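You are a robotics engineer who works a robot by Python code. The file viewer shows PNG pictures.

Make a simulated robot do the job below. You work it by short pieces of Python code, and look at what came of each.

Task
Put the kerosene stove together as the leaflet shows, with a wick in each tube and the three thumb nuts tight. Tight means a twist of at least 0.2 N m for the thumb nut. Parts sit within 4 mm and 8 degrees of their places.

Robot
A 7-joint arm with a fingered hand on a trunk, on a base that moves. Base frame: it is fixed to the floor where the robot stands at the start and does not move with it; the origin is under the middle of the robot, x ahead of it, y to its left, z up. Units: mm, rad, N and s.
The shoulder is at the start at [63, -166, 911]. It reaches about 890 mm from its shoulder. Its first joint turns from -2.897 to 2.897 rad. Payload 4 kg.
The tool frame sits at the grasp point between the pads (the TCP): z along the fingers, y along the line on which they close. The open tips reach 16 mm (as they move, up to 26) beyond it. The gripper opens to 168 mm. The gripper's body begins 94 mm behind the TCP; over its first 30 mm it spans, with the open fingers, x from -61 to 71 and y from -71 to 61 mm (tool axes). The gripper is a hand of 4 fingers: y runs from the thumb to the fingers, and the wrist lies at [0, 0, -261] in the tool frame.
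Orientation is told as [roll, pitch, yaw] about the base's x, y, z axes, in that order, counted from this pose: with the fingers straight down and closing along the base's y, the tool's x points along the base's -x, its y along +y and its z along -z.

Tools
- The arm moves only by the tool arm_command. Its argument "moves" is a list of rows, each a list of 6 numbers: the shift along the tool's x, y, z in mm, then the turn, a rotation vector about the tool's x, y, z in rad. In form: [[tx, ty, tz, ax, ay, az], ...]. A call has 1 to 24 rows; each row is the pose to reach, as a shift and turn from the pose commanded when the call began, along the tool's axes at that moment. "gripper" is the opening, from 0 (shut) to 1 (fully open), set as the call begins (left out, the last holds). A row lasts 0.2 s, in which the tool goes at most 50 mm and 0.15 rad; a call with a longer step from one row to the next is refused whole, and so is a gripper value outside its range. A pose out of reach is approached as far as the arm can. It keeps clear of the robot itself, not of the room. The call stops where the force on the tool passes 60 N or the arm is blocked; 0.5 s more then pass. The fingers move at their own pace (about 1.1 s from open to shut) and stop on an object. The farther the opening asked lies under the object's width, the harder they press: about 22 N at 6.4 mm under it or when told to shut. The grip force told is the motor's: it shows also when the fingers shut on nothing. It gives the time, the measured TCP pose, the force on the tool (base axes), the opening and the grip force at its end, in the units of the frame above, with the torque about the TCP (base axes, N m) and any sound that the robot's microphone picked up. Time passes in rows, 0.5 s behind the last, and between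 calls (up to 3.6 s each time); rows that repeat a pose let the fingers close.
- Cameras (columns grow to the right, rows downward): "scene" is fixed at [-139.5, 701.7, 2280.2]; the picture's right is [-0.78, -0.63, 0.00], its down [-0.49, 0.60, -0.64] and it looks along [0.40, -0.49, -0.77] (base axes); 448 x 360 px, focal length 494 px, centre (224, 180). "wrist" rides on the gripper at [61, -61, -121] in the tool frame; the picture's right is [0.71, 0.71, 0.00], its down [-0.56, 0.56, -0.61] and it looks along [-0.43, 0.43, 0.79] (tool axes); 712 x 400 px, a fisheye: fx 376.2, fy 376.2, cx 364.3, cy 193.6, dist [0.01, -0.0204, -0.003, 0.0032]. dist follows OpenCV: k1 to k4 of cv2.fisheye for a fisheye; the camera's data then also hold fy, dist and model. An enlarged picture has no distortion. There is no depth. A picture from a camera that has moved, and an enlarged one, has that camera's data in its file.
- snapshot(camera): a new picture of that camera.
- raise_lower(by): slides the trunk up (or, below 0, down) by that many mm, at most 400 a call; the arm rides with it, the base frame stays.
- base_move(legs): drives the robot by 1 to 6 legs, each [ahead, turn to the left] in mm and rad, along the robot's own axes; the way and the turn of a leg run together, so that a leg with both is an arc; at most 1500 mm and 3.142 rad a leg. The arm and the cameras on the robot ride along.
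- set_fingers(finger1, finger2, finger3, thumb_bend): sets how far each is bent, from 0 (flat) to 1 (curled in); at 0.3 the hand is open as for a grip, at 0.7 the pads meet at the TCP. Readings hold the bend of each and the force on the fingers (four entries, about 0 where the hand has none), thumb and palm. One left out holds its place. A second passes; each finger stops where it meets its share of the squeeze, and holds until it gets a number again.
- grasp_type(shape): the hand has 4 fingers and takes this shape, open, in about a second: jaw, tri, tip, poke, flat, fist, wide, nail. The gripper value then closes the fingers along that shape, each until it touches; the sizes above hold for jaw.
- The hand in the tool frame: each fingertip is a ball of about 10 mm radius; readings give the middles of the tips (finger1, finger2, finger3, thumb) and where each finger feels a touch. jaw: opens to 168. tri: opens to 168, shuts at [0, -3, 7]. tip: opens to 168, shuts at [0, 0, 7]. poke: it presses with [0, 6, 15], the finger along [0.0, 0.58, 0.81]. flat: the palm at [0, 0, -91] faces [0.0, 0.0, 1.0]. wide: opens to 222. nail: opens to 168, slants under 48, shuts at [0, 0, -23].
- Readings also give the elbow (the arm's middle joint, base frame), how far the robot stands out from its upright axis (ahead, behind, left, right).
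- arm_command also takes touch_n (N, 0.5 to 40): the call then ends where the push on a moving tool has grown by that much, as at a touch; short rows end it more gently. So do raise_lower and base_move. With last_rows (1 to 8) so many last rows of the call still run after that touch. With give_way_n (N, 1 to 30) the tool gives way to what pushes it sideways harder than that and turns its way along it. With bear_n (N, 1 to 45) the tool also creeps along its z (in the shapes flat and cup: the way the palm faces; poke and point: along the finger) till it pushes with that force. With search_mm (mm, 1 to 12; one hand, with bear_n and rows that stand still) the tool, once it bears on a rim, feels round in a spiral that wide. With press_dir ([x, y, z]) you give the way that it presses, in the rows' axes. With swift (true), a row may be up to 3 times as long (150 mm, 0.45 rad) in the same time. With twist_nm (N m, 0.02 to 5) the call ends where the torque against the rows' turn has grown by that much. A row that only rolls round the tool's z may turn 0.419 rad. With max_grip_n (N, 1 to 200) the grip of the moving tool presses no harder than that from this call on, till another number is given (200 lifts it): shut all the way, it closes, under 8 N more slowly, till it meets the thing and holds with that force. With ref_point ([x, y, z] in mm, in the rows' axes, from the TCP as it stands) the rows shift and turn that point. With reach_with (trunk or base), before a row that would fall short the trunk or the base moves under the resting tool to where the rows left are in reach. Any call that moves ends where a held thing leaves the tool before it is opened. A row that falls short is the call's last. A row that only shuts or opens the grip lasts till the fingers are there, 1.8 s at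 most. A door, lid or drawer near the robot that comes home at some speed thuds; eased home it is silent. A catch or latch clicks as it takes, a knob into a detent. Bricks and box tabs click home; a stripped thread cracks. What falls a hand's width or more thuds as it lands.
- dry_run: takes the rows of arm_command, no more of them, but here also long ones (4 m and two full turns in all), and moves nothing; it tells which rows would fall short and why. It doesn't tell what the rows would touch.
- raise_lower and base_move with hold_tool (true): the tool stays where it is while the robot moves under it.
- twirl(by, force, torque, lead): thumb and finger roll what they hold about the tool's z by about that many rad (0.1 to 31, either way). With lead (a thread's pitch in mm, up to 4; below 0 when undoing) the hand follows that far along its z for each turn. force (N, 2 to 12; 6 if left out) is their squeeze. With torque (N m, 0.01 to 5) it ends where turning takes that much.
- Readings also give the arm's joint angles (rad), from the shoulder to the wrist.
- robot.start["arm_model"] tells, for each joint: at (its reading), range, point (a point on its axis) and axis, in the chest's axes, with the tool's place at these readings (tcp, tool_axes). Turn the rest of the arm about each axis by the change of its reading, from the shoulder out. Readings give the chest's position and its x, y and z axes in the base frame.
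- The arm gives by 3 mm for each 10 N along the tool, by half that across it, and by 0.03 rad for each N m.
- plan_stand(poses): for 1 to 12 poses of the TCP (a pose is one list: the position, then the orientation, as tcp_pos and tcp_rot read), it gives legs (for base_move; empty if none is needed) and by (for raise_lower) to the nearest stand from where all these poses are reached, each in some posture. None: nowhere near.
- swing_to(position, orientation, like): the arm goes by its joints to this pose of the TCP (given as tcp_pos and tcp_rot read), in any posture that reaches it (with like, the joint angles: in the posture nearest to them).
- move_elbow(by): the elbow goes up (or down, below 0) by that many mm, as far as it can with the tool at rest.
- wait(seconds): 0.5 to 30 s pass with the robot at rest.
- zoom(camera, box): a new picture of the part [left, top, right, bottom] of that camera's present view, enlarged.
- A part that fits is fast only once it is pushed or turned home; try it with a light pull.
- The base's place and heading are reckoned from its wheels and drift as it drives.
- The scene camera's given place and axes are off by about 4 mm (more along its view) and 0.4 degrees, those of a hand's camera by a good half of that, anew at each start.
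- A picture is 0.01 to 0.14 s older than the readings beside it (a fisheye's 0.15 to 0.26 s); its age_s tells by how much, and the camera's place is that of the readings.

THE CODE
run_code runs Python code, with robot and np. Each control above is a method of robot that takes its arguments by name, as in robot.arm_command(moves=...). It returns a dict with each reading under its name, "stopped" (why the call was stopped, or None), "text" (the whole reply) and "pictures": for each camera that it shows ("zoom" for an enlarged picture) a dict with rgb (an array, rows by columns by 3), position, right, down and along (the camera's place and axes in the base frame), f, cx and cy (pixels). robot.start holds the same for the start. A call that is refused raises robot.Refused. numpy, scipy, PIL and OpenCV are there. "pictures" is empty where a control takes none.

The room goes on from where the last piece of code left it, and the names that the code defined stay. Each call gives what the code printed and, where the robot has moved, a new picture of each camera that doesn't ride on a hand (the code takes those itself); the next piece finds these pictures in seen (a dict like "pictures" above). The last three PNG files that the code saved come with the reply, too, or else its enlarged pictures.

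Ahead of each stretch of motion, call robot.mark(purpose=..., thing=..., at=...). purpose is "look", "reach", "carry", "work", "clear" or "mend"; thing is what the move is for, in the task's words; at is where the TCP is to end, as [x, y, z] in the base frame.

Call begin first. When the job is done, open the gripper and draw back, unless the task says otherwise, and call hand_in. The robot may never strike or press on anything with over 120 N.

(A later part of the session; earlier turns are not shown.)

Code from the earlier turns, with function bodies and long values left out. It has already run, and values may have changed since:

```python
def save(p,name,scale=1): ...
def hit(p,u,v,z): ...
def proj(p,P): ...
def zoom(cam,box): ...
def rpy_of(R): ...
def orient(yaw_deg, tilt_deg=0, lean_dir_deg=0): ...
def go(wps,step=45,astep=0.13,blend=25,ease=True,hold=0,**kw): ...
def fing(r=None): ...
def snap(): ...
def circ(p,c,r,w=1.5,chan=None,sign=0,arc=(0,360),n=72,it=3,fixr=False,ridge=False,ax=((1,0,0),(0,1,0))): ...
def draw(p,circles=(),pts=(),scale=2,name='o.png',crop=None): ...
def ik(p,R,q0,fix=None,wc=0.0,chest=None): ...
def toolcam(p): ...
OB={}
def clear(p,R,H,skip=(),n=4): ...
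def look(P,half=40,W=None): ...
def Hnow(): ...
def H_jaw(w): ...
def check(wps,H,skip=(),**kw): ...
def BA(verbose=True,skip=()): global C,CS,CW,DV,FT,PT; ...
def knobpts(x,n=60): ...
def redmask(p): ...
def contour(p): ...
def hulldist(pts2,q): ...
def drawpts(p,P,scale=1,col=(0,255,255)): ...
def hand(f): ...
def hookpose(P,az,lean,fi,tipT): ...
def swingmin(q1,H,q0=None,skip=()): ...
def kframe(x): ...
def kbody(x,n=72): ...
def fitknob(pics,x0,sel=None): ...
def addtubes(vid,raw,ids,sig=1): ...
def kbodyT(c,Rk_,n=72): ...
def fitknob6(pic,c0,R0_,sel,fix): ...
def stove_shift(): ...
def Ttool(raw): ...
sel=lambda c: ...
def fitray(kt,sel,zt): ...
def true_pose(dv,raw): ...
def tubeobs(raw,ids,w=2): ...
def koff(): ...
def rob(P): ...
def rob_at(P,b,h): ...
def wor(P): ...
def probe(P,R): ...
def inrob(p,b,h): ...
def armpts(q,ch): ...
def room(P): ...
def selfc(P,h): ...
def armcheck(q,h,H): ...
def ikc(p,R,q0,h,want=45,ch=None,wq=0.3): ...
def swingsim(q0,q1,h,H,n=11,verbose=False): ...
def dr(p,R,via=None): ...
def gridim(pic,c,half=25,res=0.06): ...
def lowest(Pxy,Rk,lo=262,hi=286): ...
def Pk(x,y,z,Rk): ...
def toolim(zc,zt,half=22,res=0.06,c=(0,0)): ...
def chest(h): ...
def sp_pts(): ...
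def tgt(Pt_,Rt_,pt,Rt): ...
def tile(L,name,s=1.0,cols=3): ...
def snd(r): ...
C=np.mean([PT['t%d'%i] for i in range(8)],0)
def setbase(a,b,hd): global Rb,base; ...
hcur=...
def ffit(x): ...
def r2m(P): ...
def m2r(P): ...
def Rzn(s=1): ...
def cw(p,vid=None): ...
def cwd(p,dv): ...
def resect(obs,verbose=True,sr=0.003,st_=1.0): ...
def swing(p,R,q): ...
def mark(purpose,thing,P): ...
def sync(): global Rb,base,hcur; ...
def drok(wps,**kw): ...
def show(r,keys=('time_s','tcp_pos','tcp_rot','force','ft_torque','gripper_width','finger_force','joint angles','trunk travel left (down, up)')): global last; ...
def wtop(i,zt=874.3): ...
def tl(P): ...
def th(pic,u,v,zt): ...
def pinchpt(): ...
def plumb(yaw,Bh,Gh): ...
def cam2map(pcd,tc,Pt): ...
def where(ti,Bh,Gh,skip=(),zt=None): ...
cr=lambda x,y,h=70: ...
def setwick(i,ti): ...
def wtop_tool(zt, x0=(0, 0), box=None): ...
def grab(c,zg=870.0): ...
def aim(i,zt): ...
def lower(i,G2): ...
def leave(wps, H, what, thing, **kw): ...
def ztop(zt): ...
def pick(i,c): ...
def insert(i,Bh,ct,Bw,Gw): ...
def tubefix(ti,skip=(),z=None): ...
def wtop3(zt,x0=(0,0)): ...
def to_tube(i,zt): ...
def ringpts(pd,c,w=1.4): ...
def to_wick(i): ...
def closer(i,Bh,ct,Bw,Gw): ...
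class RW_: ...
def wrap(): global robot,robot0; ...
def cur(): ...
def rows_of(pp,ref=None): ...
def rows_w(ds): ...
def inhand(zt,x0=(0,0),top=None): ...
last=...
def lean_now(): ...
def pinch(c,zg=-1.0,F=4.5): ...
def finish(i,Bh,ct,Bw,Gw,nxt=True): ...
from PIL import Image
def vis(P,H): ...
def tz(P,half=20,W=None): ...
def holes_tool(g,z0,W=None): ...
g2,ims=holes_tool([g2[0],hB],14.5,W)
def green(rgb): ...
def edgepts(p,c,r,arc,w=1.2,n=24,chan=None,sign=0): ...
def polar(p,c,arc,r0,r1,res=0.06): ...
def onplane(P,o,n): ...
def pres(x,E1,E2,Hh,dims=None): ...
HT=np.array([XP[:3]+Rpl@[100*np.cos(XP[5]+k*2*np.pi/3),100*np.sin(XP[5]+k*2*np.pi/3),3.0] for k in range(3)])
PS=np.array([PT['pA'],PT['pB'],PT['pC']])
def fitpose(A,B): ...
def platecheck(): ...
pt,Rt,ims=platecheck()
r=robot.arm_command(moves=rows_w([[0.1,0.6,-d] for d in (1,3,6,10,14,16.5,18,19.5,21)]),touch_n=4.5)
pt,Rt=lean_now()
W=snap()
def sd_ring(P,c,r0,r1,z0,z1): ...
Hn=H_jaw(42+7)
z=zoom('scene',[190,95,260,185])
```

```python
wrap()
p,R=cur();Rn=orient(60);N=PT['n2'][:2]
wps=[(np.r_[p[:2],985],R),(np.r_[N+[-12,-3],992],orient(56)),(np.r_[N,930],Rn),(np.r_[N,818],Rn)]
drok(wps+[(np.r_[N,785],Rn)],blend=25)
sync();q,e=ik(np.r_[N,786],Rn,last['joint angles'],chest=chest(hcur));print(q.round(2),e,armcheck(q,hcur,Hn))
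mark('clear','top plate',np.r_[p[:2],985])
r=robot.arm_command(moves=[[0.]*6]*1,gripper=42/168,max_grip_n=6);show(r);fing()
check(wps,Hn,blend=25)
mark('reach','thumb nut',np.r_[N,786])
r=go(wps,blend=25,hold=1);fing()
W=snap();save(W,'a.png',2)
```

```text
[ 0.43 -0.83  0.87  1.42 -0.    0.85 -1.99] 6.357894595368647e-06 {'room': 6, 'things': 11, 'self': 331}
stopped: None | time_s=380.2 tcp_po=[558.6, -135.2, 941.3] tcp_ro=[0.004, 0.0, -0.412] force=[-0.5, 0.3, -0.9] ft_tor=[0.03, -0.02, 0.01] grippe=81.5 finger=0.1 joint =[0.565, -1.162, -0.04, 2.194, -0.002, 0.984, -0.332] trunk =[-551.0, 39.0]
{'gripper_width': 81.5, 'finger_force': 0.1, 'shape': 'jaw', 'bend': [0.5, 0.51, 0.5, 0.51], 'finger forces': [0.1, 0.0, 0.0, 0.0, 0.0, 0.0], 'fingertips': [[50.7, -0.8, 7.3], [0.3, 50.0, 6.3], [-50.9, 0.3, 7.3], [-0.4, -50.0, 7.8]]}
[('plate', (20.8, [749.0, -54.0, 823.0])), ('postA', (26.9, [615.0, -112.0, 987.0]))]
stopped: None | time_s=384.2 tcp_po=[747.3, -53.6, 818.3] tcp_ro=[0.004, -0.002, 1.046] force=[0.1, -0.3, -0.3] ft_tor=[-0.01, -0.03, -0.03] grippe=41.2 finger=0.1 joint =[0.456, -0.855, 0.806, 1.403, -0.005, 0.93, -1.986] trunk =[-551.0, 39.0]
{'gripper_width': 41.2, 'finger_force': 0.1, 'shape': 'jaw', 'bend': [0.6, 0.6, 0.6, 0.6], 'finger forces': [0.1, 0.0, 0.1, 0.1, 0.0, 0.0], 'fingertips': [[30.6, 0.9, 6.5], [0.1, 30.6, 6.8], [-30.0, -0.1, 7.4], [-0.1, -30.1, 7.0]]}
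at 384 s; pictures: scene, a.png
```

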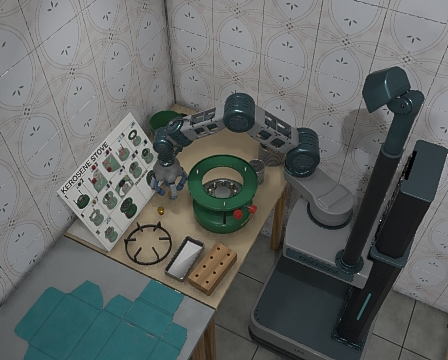

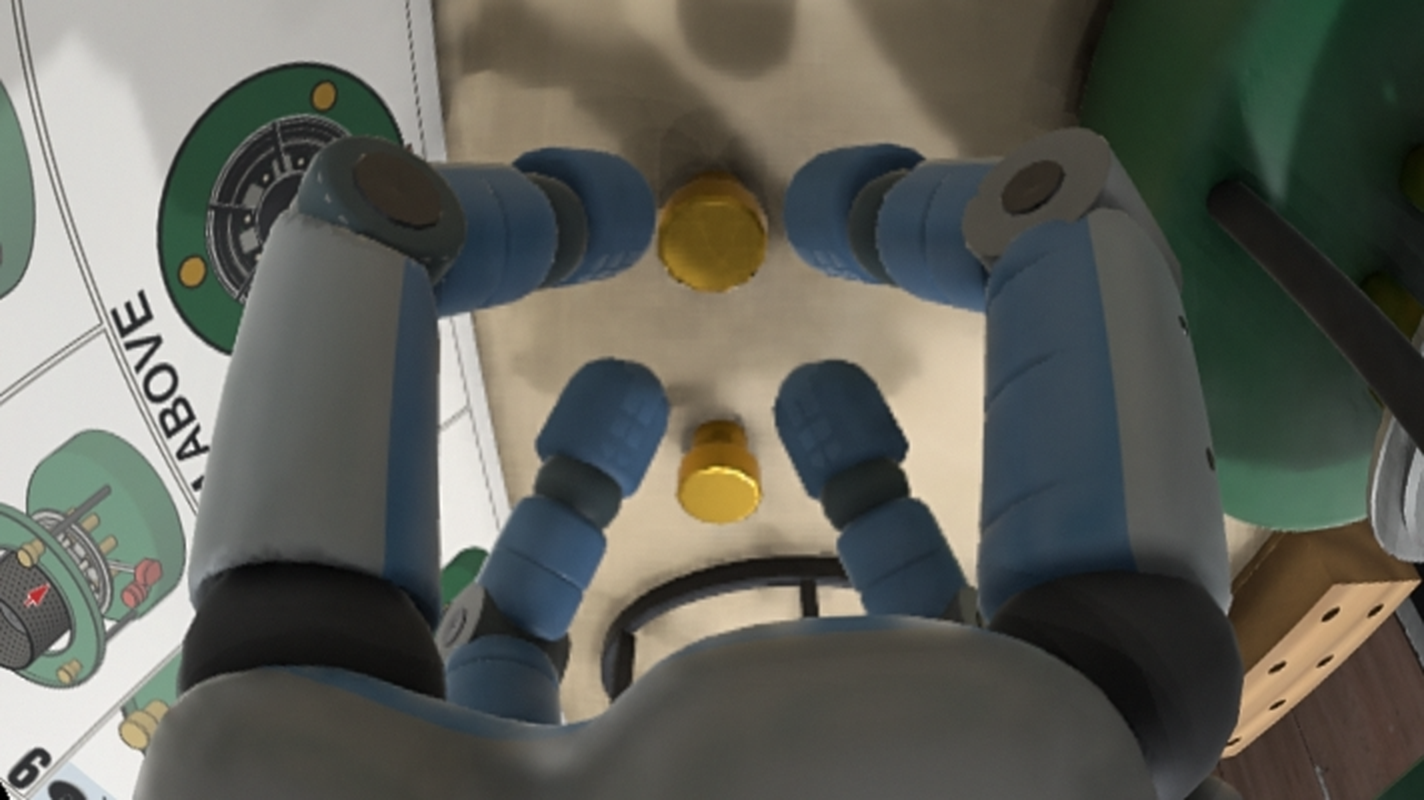

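```python
wrap()
tW=toolcam(W)
c=hit(tW,712/2,243/2,36);za=tz(c,36,W);ca,ra,m,n=circ(za,c,12,w=2.5,it=4);print(ca,ra,m,n)
c=hit(tW,719/2,494/2,36);zb=tz(c+[0,0,8],32,W);cb,rb_,m,n=circ(zb,c,12,w=2.5,it=4);print(cb,rb_,m,n,np.linalg.norm(ca-cb),np.linalg.norm(PT['n1']-PT['n2']))
tile([draw(za,[(ca,ra),(ca+[0,0,11],12.5),(ca+[0,0,24],8)],[],1,None),draw(zb,[(cb,rb_),(cb+[0,0,11],12.5),(cb+[0,0,24],8)],[],1,None)],'a.png',1,2)
pcw=cw(W);print(hit(pcw,712/2,243/2,784.5))
```

```text
[ 2.24 -3.88 36.  ] 11.849862237551715 0.10323302798178702 67
[-55.36  55.07  36.  ] 11.947637995166305 0.12440840223607452 63 82.41746619332598 82.29513958916407
[751.73 -60.6  784.5 ]
at 384 s; pictures: a.png
```

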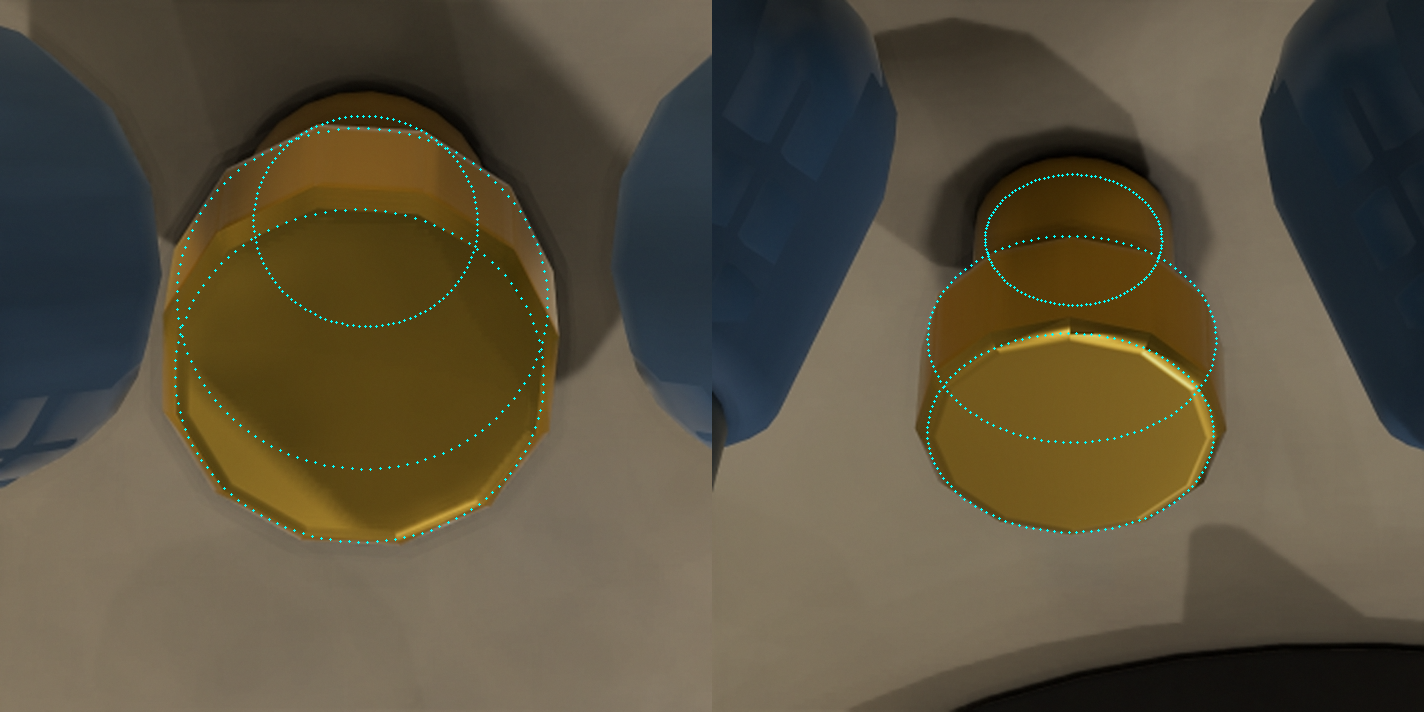

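```python
wrap()
HC=np.array([1.3,0.,0])
def nuttop(g,z0,W=None,w=2.5):
    za=tz(np.r_[g[:2],z0],42,W);ca,ra,m,n=circ(za,np.r_[g[:2],z0],12,w=w,it=4);print('nut top',ca.round(2),round(ra,2),round(m,2),n)
    return ca,ra,draw(za,[(ca,ra),(ca+[0,0,12],12.8),(ca+[0,0,25],9)],[],1,None)
d=ca-HC-[0,0,2]
rr=[[float(d[0]*min(1,2*s)),float(d[1]*min(1,2*s)),float(d[2]*s),0,0,0] for s in(0.25,0.55,0.85,1,1)]
r=robot.arm_command(moves=rr);show(r)
c2,r2,im=nuttop(HC,2);tile([im],'a.png')
```

```text
stopped: None | time_s=385.3 tcp_po=[748.6, -53.9, 784.8] tcp_ro=[0.004, -0.002, 1.046] force=[0.9, -0.1, 0.2] ft_tor=[-0.02, 0.03, 0.0] grippe=41.2 finger=0.1 joint =[0.449, -0.843, 0.881, 1.398, -0.005, 0.86, -1.993] trunk =[-551.0, 39.0]
nut top [ 2.   -2.24  2.  ] 12.54 0.14 72
at 385 s; pictures: scene, a.png
```

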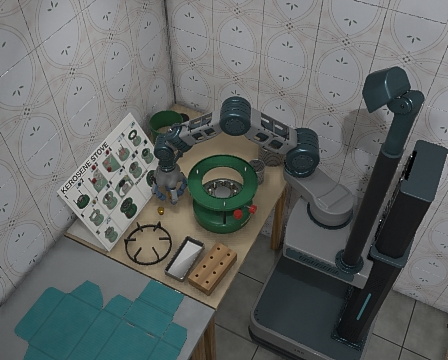

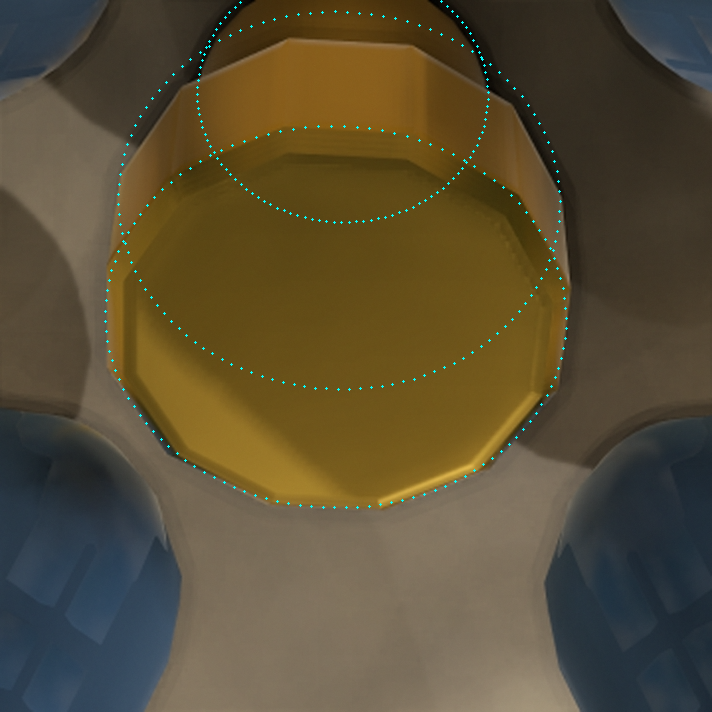

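```python
wrap()
r=robot.arm_command(moves=[[0.3,-1.6,0,0,0,0]]*4,gripper=0,max_grip_n=6);show(r);fing()
c2,r2,im=nuttop(HC,2);tile([im],'a.png')
```

```text
stopped: None | time_s=386.6 tcp_po=[751.2, -55.3, 784.2] tcp_ro=[0.004, -0.002, 1.046] force=[0.7, -1.0, -0.1] ft_tor=[0.01, 0.0, 0.01] grippe=21.2 finger=5.5 joint =[0.45, -0.841, 0.883, 1.398, -0.005, 0.86, -1.995] trunk =[-551.0, 39.0]
{'gripper_width': 21.2, 'finger_force': 5.5, 'shape': 'jaw', 'bend': [0.65, 0.65, 0.65, 0.65], 'finger forces': [6.2, 5.0, 6.6, 0.0, 6.1, 0.1], 'fingertips': [[19.8, 0.4, 7.4], [-0.5, 21.1, 5.7], [-19.8, -0.1, 7.6], [0.1, -19.3, 5.6]], 'touch': [[12.3, 0.4, 7.0], [-0.2, 13.1, 6.1], [-12.5, -0.6, 6.5], [0.1, -12.1, 5.9]]}
nut top [ 2.04 -0.02  2.  ] 12.54 0.17 72
at 387 s; pictures: scene, a.png
```

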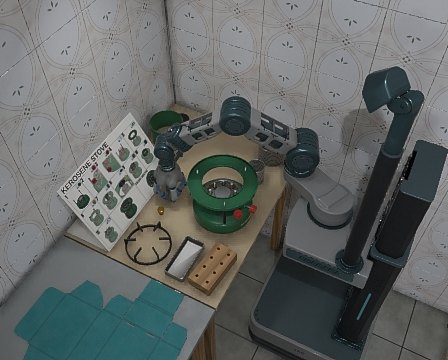

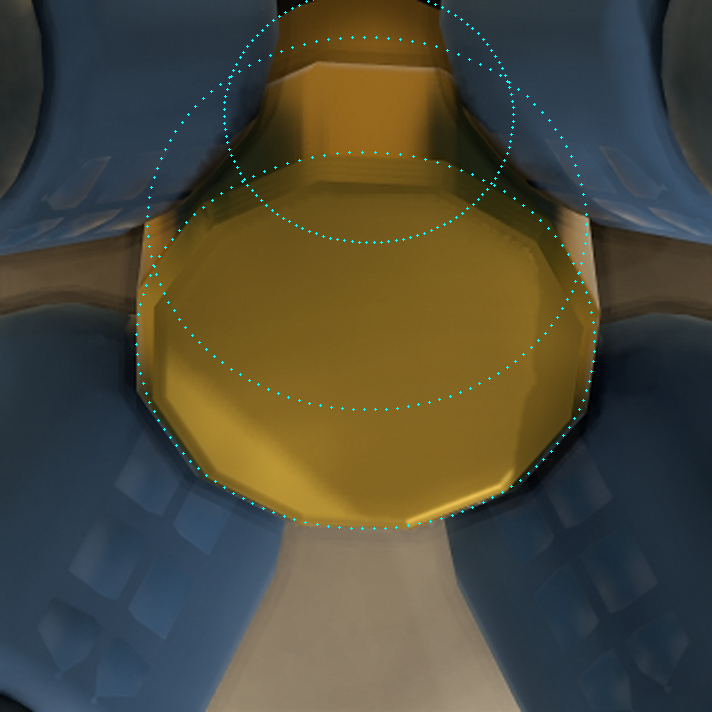

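```python
wrap()
NA=np.array([1.6,0.4,27.])
def nutmodel(H):return np.vstack([H,[[0,0,7,13],[0,0,18,9]]])
p,R=cur();Rs=orient(115);T=PT['pA'][:2]-(Rs@NA)[:2]
wps=[(np.r_[p[:2],900],R),(np.r_[p[:2]+[-10,-6],1000],orient(82)),(np.r_[T,1000],Rs),(np.r_[T,984],Rs)]
drok(wps,blend=25);check(wps,nutmodel(H_jaw(28)),blend=25,skip=('nut2','table'))
mark('carry','thumb nut',np.r_[T,965])
r=go(wps,blend=25,hold=1,max_grip_n=9);fing()
W=snap();save(W,'a.png',2)
```

```text
[('postA', (15.0, [657.0, -110.0, 984.0])), ('plate', (23.8, [754.0, -57.0, 815.0]))]
stopped: None | time_s=389.3 tcp_po=[654.5, -108.0, 983.8] tcp_ro=[-0.002, 0.0, 2.013] force=[0.7, -0.3, -0.9] ft_tor=[0.03, -0.03, -0.02] grippe=21.3 finger=8.0 joint =[0.618, -1.094, 0.25, 1.677, 0.009, 1.213, -2.887] trunk =[-551.0, 39.0]
{'gripper_width': 21.3, 'finger_force': 8.0, 'shape': 'jaw', 'bend': [0.65, 0.65, 0.65, 0.65], 'finger forces': [8.5, 7.1, 8.8, 0.1, 8.0, 0.1], 'fingertips': [[19.8, 0.4, 7.4], [-0.3, 19.5, 6.4], [-19.7, 0.6, 6.6], [0.1, -19.3, 5.6]], 'touch': [[13.2, -0.3, 7.4], [0.7, 13.1, 5.8], [-12.3, -0.1, 7.2], [0.3, -12.2, 6.5]]}
at 389 s; pictures: scene, a.png
```

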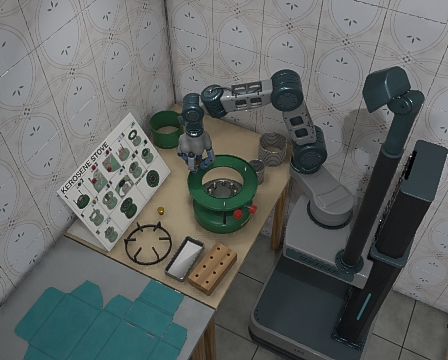

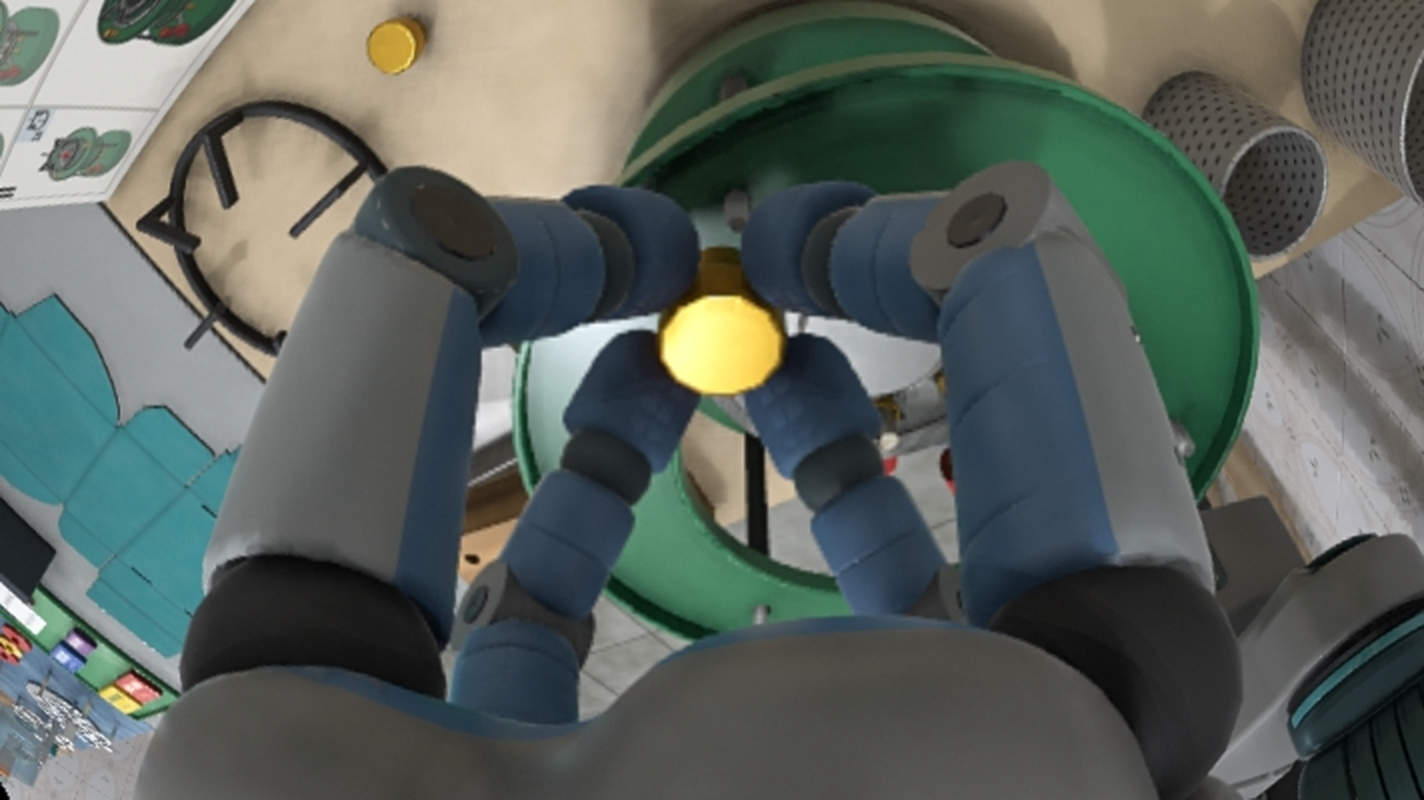

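```python
wrap()
Z3={k:look(PT[k]-[0,0,5],15,W) for k in('pA','pB','pC')}
Z3['pC']=zoom('wrist',[366,292,396,322])
ims=[draw(cw(Z3[k]),[(PT[k],1.8)],[],1,None) for k in Z3]
c2,r2,im=nuttop(HC,3,W);zs=tz(np.array([1.6,0.4,24]),22,W)
ims+=[im,draw(zs,[((1.6,0.4,27),9)],[],1,None)]
tile(ims,'a.png',0.75)
V18=dict(W=W,inner=zoom('wrist',[560,25,680,140]),outer=zoom('wrist',[600,0,712,112]),triv=zoom('wrist',[60,40,210,190]))
```

```text
nut top [0.49 1.28 3.  ] 11.23 0.1 70
at 389 s; pictures: a.png
```

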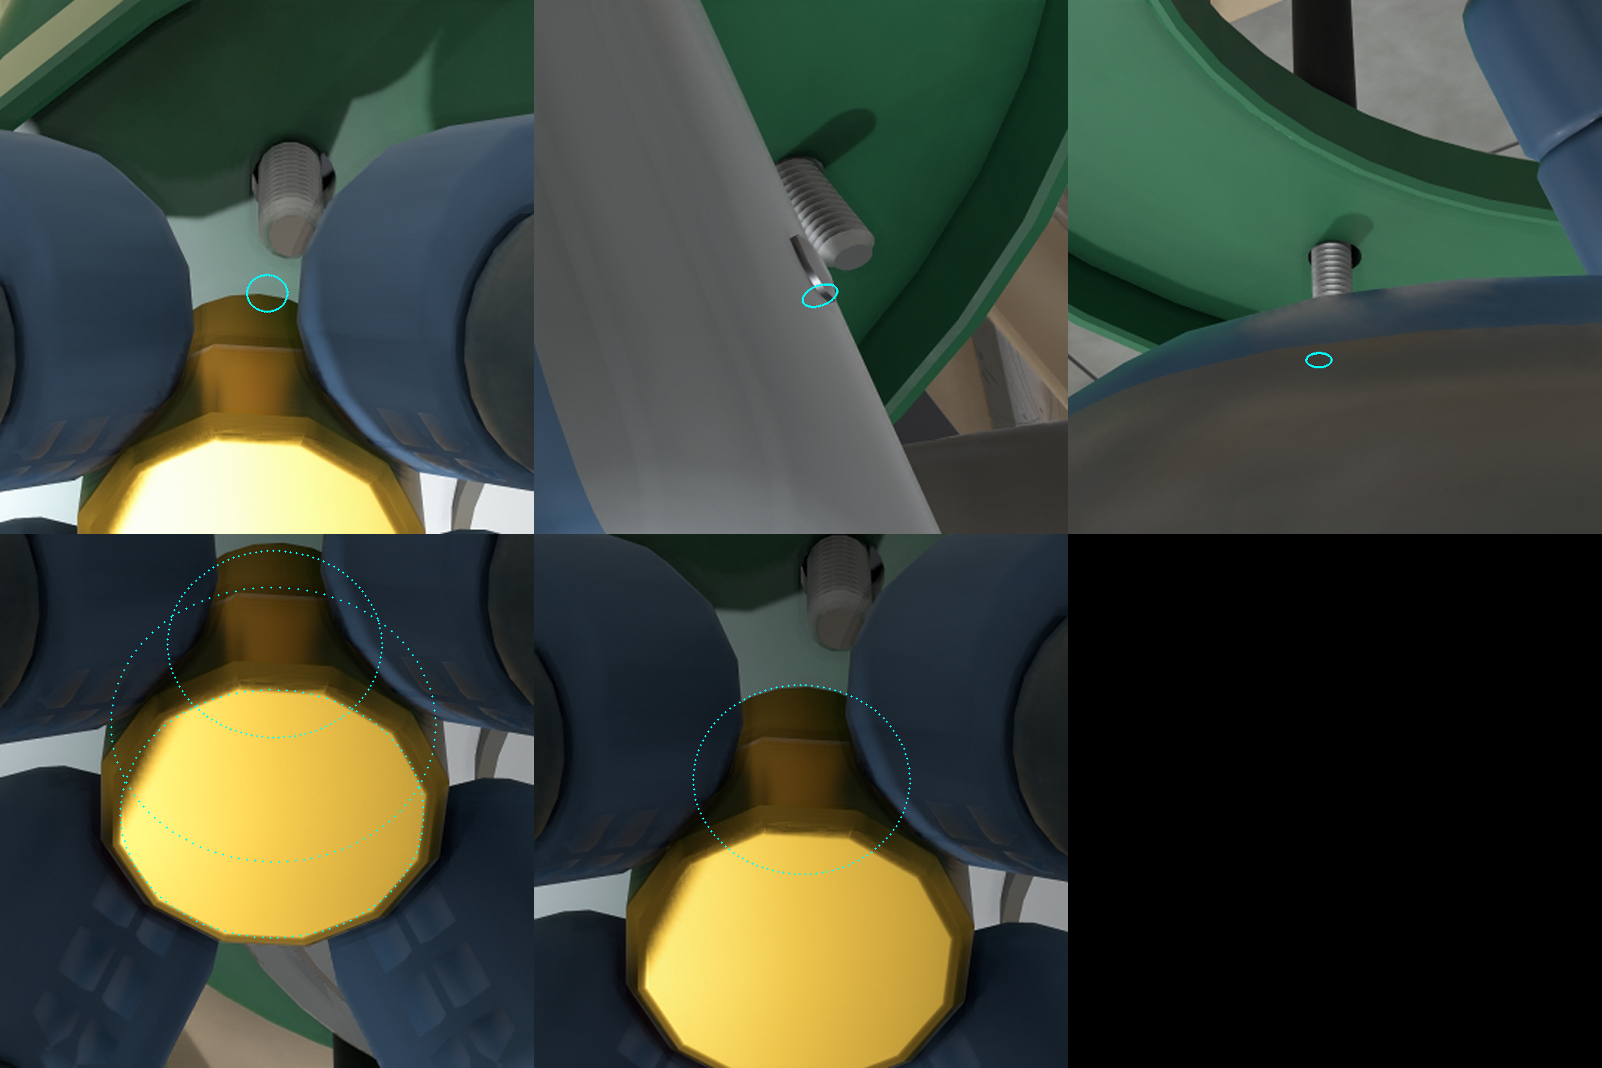

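```python
wrap()
def truepose(z,dv):
    pcd=cwd(z,dv);tc=toolcam(z)
    Bm=np.stack([pcd['right'],pcd['down'],pcd['along']],1);Bt=np.stack([tc['right'],tc['down'],tc['along']],1)
    Rt=Bm@Bt.T;return pcd['position']-Rt@tc['position'],Rt
s_=1/0.75
obs=[(Z3['pA'],PT['pA'],290*s_,235*s_,2),(Z3['pB'],PT['pB'],(852-534)*s_,250*s_,2),(Z3['pC'],np.r_[PT['pC'][:2],926.9],(1331.5-1068)*s_,253*s_,4)]
dv=resect(obs,sr=0.003,st_=3.0);V18['dv']=dv
pt,Rt=truepose(Z3['pA'],dv);print(pt,np.round(rpy_of(Rt),4),'nut bottom - tip',(pt+Rt@NA-PT['pA']).round(2),'top',(pt+Rt@[1.6,0.4,2]-PT['pA']).round(2))
a_=np.linspace(0,6.28,150);cr=lambda c,r,z:np.stack([c[0]+r*np.cos(a_),c[1]+r*np.sin(a_),z+0*a_],1)
im=drawpts(cwd(W,dv),np.vstack([cr(C,125,936),cr(C,73,932)]),2)
tile([draw(cwd(Z3[k],dv),[(PT[k],1.8),(np.r_[PT[k][:2],926.9],3)],[],1,None) for k in Z3],'a.png',0.7);Image.fromarray(im).save('b.png')
```

```text
resect [-3.4  0.2 -2.1] [-4.17  4.    1.23] res 1.2
[ 652.43 -105.14  985.31] [-0.    0.01  2.01] nut bottom - tip [-4.13  4.92 17.52] top [-4.19  5.03 42.52]
at 389 s; pictures: a.png, b.png
```

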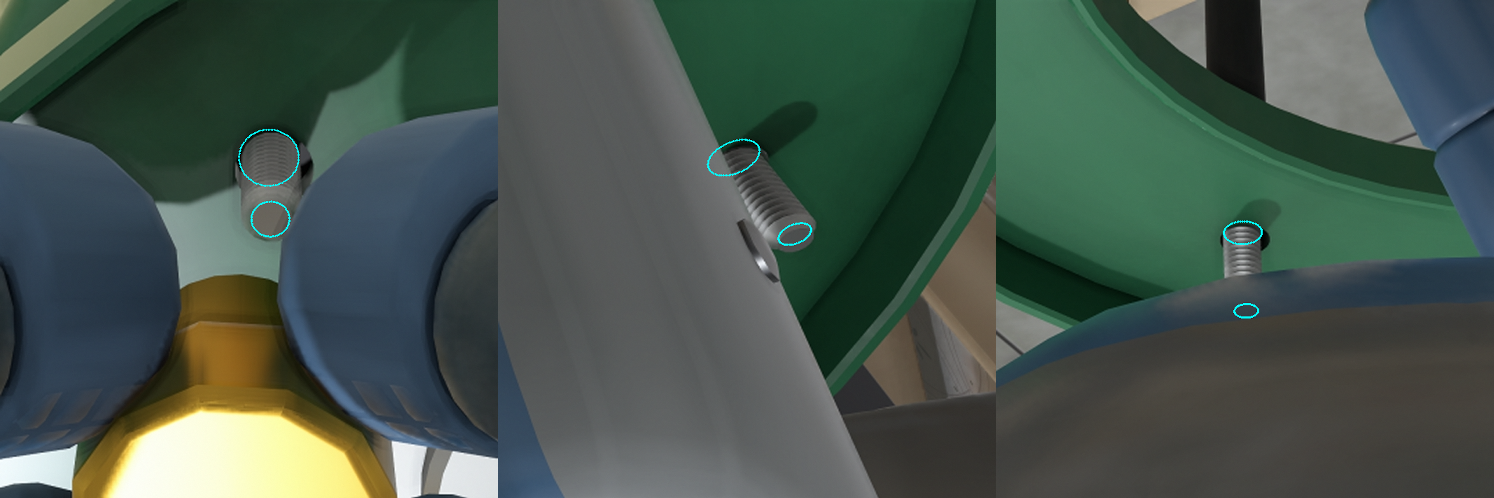

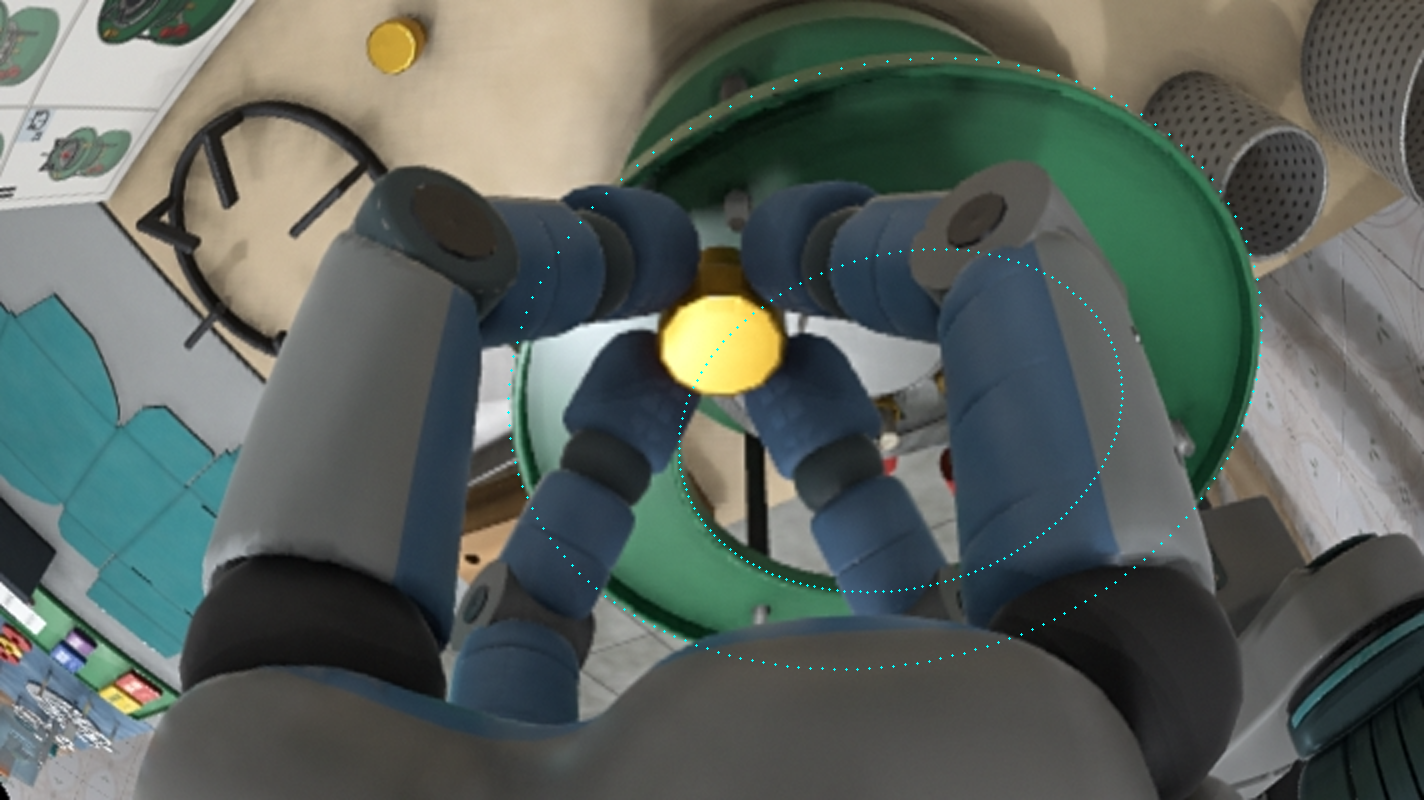

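```python
wrap()
r=robot.arm_command(moves=rows_w([[2.5,-3,-1],[4.1,-4.9,-3],[4.1,-4.9,-4],[4.1,-4.9,-4]]));show(r)
W=snap()
def studviews(W,dv,half=15):
    Z={}
    for k in('pA','pB','pC'):
        u=proj(cwd(W,dv),PT[k]-[0,0,6])
        if 0<u[0]<712 and 0<u[1]<400:
            l=min(max(u[0]-half,0),712-2*half);t=min(max(u[1]-half,0),400-2*half);Z[k]=zoom('wrist',[l,t,l+2*half,t+2*half])
    return Z
def studdraw(Z,dv): return [draw(cwd(Z[k],dv),[(PT[k],1.8),(np.r_[PT[k][:2],927.7],3)],[],1,None) for k in Z]
Z3=studviews(W,dv);tile(studdraw(Z3,dv),'a.png',0.75)
```

```text
stopped: None | time_s=390.2 tcp_po=[659.1, -112.1, 980.2] tcp_ro=[0.0, 0.0, 2.011] force=[0.8, -0.5, -0.2] ft_tor=[-0.01, 0.0, 0.02] grippe=21.3 finger=9.4 joint =[0.625, -1.086, 0.258, 1.677, 0.005, 1.206, -2.899] trunk =[-551.0, 39.0]
at 390 s; pictures: scene, a.png
```

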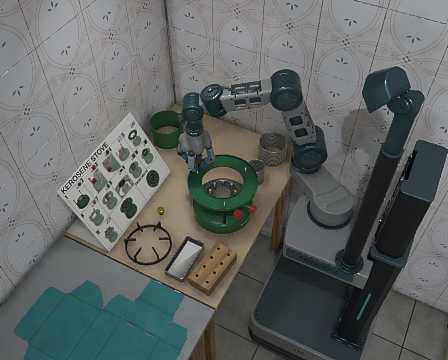

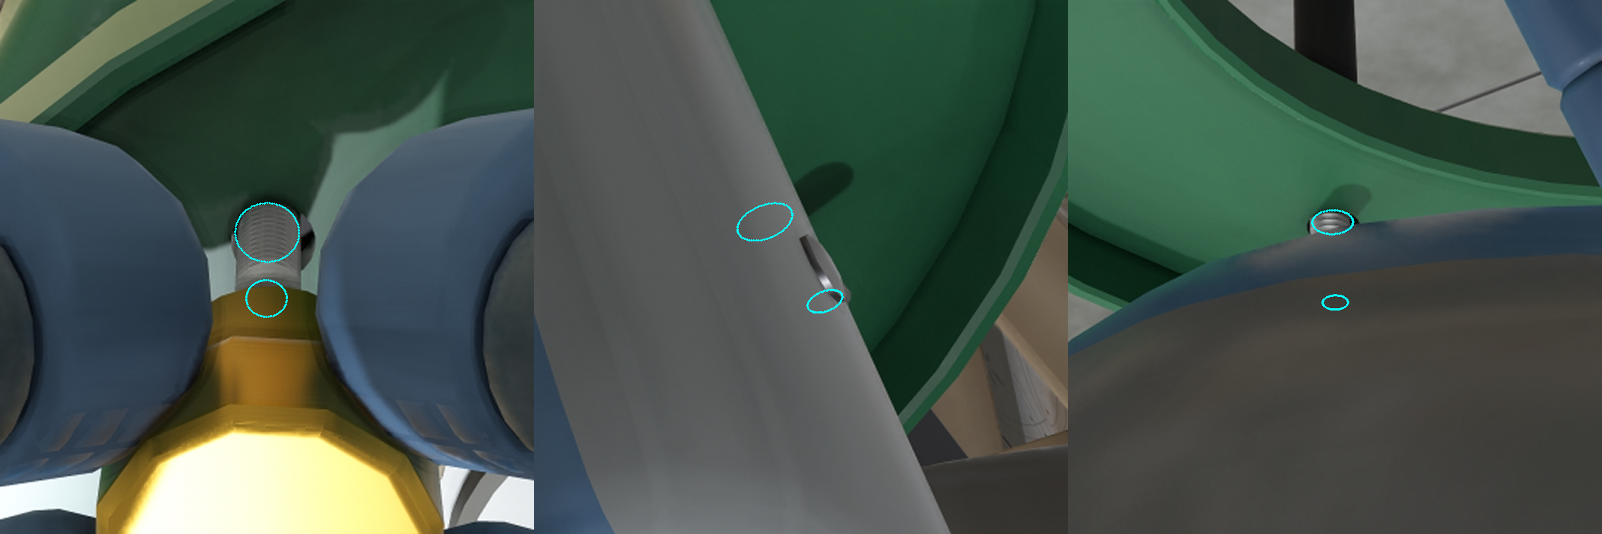

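```python
wrap()
pt,Rt=truepose(Z3['pA'],dv);e=pt+Rt@NA-PT['pA'];print('nut bottom - tip',e.round(2))
assert np.linalg.norm(e[:2])<2
c=np.r_[-e[:2],0]
r=robot.arm_command(moves=rows_w([c+[0,0,-d] for d in (4,8,11,13,15,17,19,21)]),touch_n=2.5);show(r);fing();print(r['text'].split('\n')[-1])
W=snap();Z3=studviews(W,dv,22);pt,Rt=truepose(Z3['pA'],dv);e=pt+Rt@NA-PT['pA'];print('nut bottom - tip',e.round(2))
c2,r2,im=nuttop(HC,3,W)
tile(studdraw(Z3,dv)[:1]+[im],'a.png',0.9)
```

```text
nut bottom - tip [-0.29 -0.42 14.43]
stopped: None | time_s=392.3 tcp_po=[659.9, -111.9, 959.3] tcp_ro=[-0.002, 0.0, 2.011] force=[-1.3, 1.4, -0.6] ft_tor=[0.01, 0.01, -0.02] grippe=20.9 finger=9.8 joint =[0.693, -1.164, 0.321, 1.67, 0.007, 1.15, -2.887] trunk =[-551.0, 39.0]
{'gripper_width': 20.9, 'finger_force': 9.8, 'shape': 'jaw', 'bend': [0.65, 0.65, 0.65, 0.65], 'finger forces': [9.0, 7.3, 9.5, 0.0, 8.1, 0.1], 'fingertips': [[19.8, 0.4, 7.4], [-0.3, 19.5, 6.4], [-19.7, 0.6, 6.6], [0.1, -19.3, 5.6]], 'touch': [[12.6, -0.2, 6.6], [-0.5, 13.4, 6.4], [-12.9, 0.6, 6.5], [-1.2, -12.0, 6.6]]}
stops so far: 2
nut bottom - tip [ 0.41 -0.9  -6.27]
nut top [0.51 1.29 3.  ] 11.25 0.1 71
at 392 s; pictures: scene, a.png
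```

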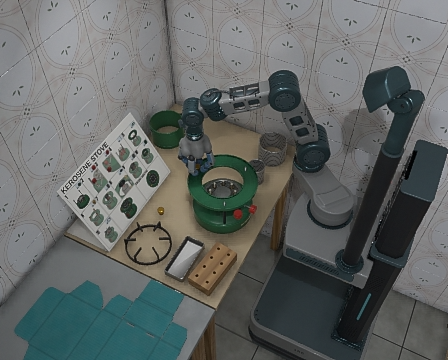

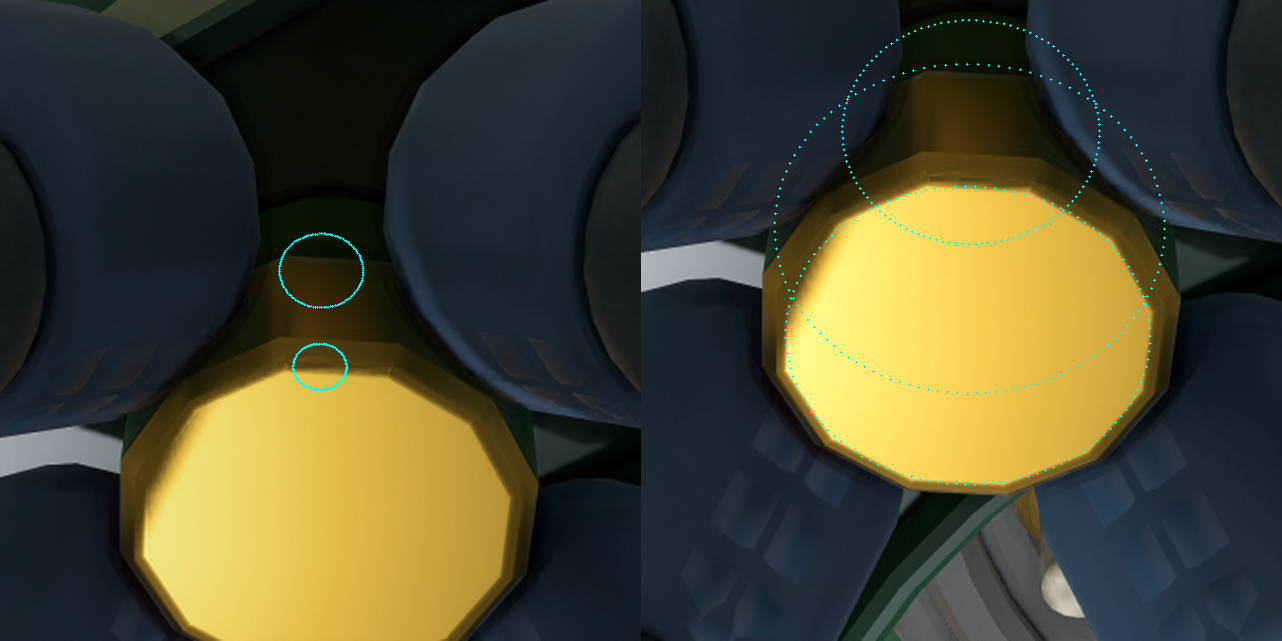

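```python
wrap()
r=robot.arm_command(moves=rows_w([[-0.4,0.5,-d] for d in (1,2,3,4,5,6,7,8)]),touch_n=3.5);show(r);fing();print(r['text'].split('\n')[-1])
W=snap();pt,Rt=truepose(W,dv);e=pt+Rt@NA-PT['pA'];print('nut bottom - tip',e.round(2))
```

```text
stopped: stopped in row 4: the force on the tool changed by as much a | time_s=393.6 tcp_po=[658.9, -112.1, 955.9] tcp_ro=[0.0, 0.0, 2.011] force=[-0.4, 0.2, -2.0] ft_tor=[0.01, 0.01, -0.02] grippe=20.9 finger=9.0 joint =[0.693, -1.166, 0.323, 1.677, 0.003, 1.141, -2.885] trunk =[-551.0, 39.0]
{'gripper_width': 20.9, 'finger_force': 9.0, 'shape': 'jaw', 'bend': [0.65, 0.65, 0.65, 0.65], 'finger forces': [8.9, 7.4, 9.7, 0.0, 8.2, 0.0], 'fingertips': [[19.8, 0.4, 7.4], [-0.3, 19.5, 6.4], [-19.7, 0.6, 6.6], [0.1, -19.3, 5.6]], 'touch': [[12.9, -0.3, 7.0], [0.1, 13.0, 6.6], [-12.3, 0.3, 6.8], [0.2, -11.6, 5.7]]}
stopped in row 4: the force on the tool changed by as much as was asked; the commanded pose now lies on the row's line, as far along as the tool got
nut bottom - tip [-1.23  0.93 -9.04]
at 394 s; pictures: scene
```

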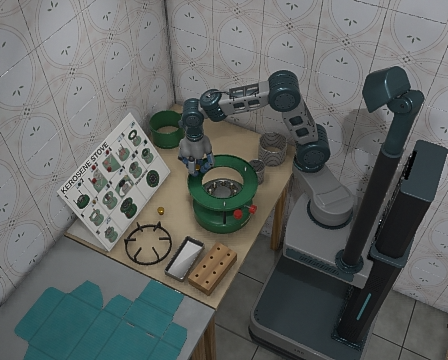

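```python
wrap()
def screwrows(ang,lead=1.0,step=0.41,dz=0):
    n=int(np.ceil(abs(ang)/step));out=[]
    for i in range(1,n+1):
        a=ang*i/n;out.append([0.,0.,float(lead*a/(2*np.pi)+dz*min(1,i/2)),0.,0.,float(a)])
    return out
print(robot.dry_run(moves=screwrows(5.7))['text'].split('fingertips')[0])
mark('work','thumb nut',cur()[0])
r=robot.arm_command(moves=screwrows(2.85,dz=0.5),twist_nm=0.15);show(r);fing();print(r["joints allow a turn about the tool's z of"])
```

```text
every row is in reach

stopped: None | time_s=395.4 tcp_po=[658.6, -112.0, 956.5] tcp_ro=[0.001, -0.008, -0.841] force=[-3.0, -1.5, 0.6] ft_tor=[-0.04, 0.03, 0.04] grippe=20.0 finger=8.9 joint =[0.51, -0.949, 0.225, 1.813, 0.017, 1.101, -0.077] trunk =[-551.0, 39.0]
{'gripper_width': 20.0, 'finger_force': 8.9, 'shape': 'jaw', 'bend': [0.65, 0.65, 0.65, 0.65], 'finger forces': [9.4, 7.0, 9.9, 0.0, 8.6, 0.0], 'fingertips': [[19.8, 0.4, 7.4], [-0.3, 19.5, 6.4], [-19.7, 0.6, 6.6], [0.3, -19.1, 7.1]], 'touch': [[13.6, 0.7, 7.1], [0.0, 13.2, 5.0], [-13.1, 0.0, 7.5], [0.3, -11.8, 6.8]]}
[3.142, -2.967]
at 395 s; pictures: scene
```

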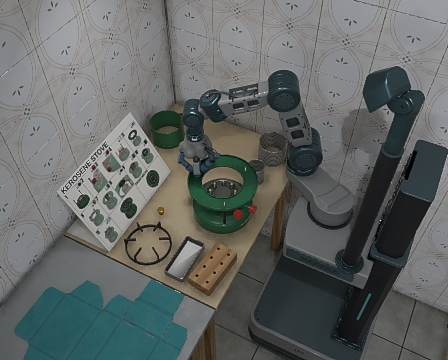

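```python
wrap()
r=robot.arm_command(moves=screwrows(2.85),twist_nm=0.15);show(r);fing();print(r["joints allow a turn about the tool's z of"])
W=snap();save(W,'a.png',1.5);c2,r2,im=nuttop(HC,3,W);tile([im],'b.png',0.8)
```

```text
stopped: None | time_s=397.4 tcp_po=[658.6, -112.6, 955.5] tcp_ro=[0.0, 0.006, 2.596] force=[-0.5, -0.6, -0.4] ft_tor=[0.03, 0.0, 0.02] grippe=20.1 finger=9.0 joint =[0.216, -0.555, 0.112, 1.965, 0.012, 1.063, 2.67] trunk =[-551.0, 39.0]
{'gripper_width': 20.1, 'finger_force': 9.0, 'shape': 'jaw', 'bend': [0.65, 0.65, 0.65, 0.65], 'finger forces': [9.4, 7.8, 9.9, 0.0, 8.2, 0.1], 'fingertips': [[19.8, 0.4, 7.4], [-0.3, 19.5, 6.4], [-19.7, 0.6, 6.6], [0.3, -19.1, 7.1]], 'touch': [[13.1, 0.3, 7.1], [-0.4, 13.1, 5.9], [-12.6, 0.0, 7.6], [-1.0, -12.4, 7.1]]}
[0.349, -5.76]
nut top [1.28 0.71 3.  ] 12.82 0.07 69
at 397 s; pictures: scene, a.png, b.png
```

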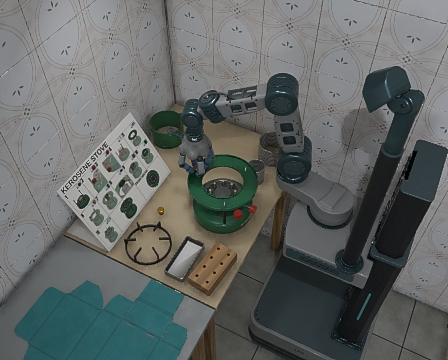

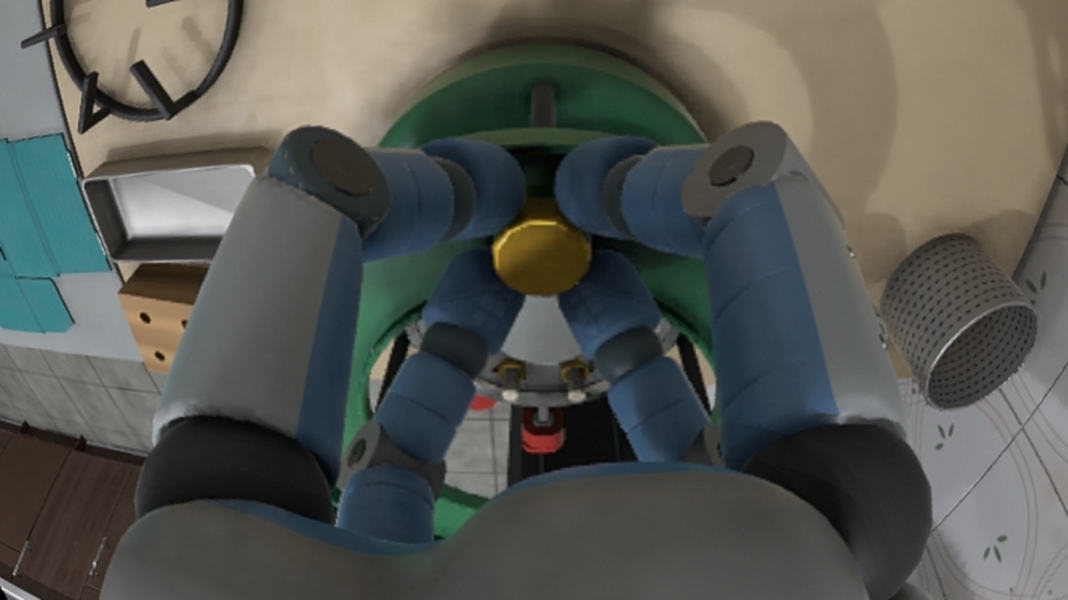

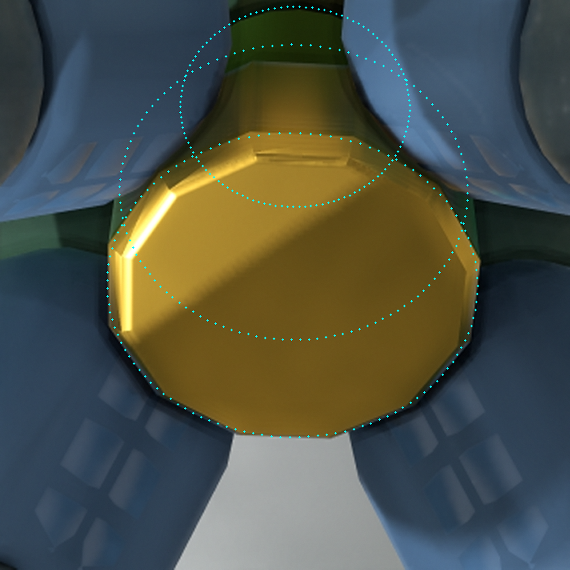

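```python
wrap()
def back(ang,up):
    n=int(np.ceil(ang/0.41));rr=[[0.]*6]+[[0.,0.,float(-up*i/n),0.,0.,float(-ang*i/n)] for i in range(1,n+1)]
    r=robot.arm_command(moves=rr,gripper=36/168);show(r);return r
def stroke(ang=5.7,grip=5,tw=0.1):
    r=robot.arm_command(moves=[[0.]*6]+screwrows(ang),gripper=0,max_grip_n=grip,twist_nm=tw);show(r);fing();print(r['text'].split('\n')[-1][:200]);return r
r=back(5.7,1.3);fing()
c2,r2,im=nuttop(HC,4);tile([im],'b.png',0.6)
assert not r['stopped'] and np.linalg.norm(c2[:2]-[1.4,0.3])<2.5
r=stroke()
```

```text
stopped: None | time_s=401.5 tcp_po=[659.0, -112.8, 955.9] tcp_ro=[0.001, 0.003, 2.014] force=[0.4, -0.3, -0.8] ft_tor=[0.0, -0.01, -0.01] grippe=36.5 finger=0.0 joint =[0.674, -1.141, 0.314, 1.691, 0.002, 1.138, -2.89] trunk =[-551.0, 39.0]
{'gripper_width': 36.5, 'finger_force': 0.0, 'shape': 'jaw', 'bend': [0.61, 0.61, 0.61, 0.61], 'finger forces': [0.1, 0.0, 0.1, 0.1, 0.0, 0.0], 'fingertips': [[27.2, 0.7, 7.1], [0.4, 28.5, 6.1], [-28.2, -0.1, 6.8], [0.2, -27.6, 7.7]]}
nut top [0.3  1.65 4.  ] 11.32 0.08 71
stopped: None | time_s=405.9 tcp_po=[658.5, -111.6, 956.3] tcp_ro=[-0.001, 0.001, 2.596] force=[-0.4, -0.2, -0.5] ft_tor=[-0.01, -0.01, 0.01] grippe=21.6 finger=5.0 joint =[0.234, -0.569, 0.117, 1.957, -0.002, 1.066, 2.679] trunk =[-551.0, 39.0]
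{'gripper_width': 21.6, 'finger_force': 5.0, 'shape': 'jaw', 'bend': [0.65, 0.65, 0.65, 0.65], 'finger forces': [6.0, 4.7, 5.4, 0.1, 4.1, 0.1], 'fingertips': [[20.0, 0.1, 7.2], [-0.3, 21.5, 6.4], [-19.8, 0.8, 6.7], [0.1, -19.6, 6.7]], 'touch': [[12.9, 0.4, 6.4], [-0.3, 13.7, 7.4], [-13.2, 1.6, 6.5], [-0.8, -12.0, 6.2]]}
stops so far: 2
at 406 s; pictures: scene, b.png
```

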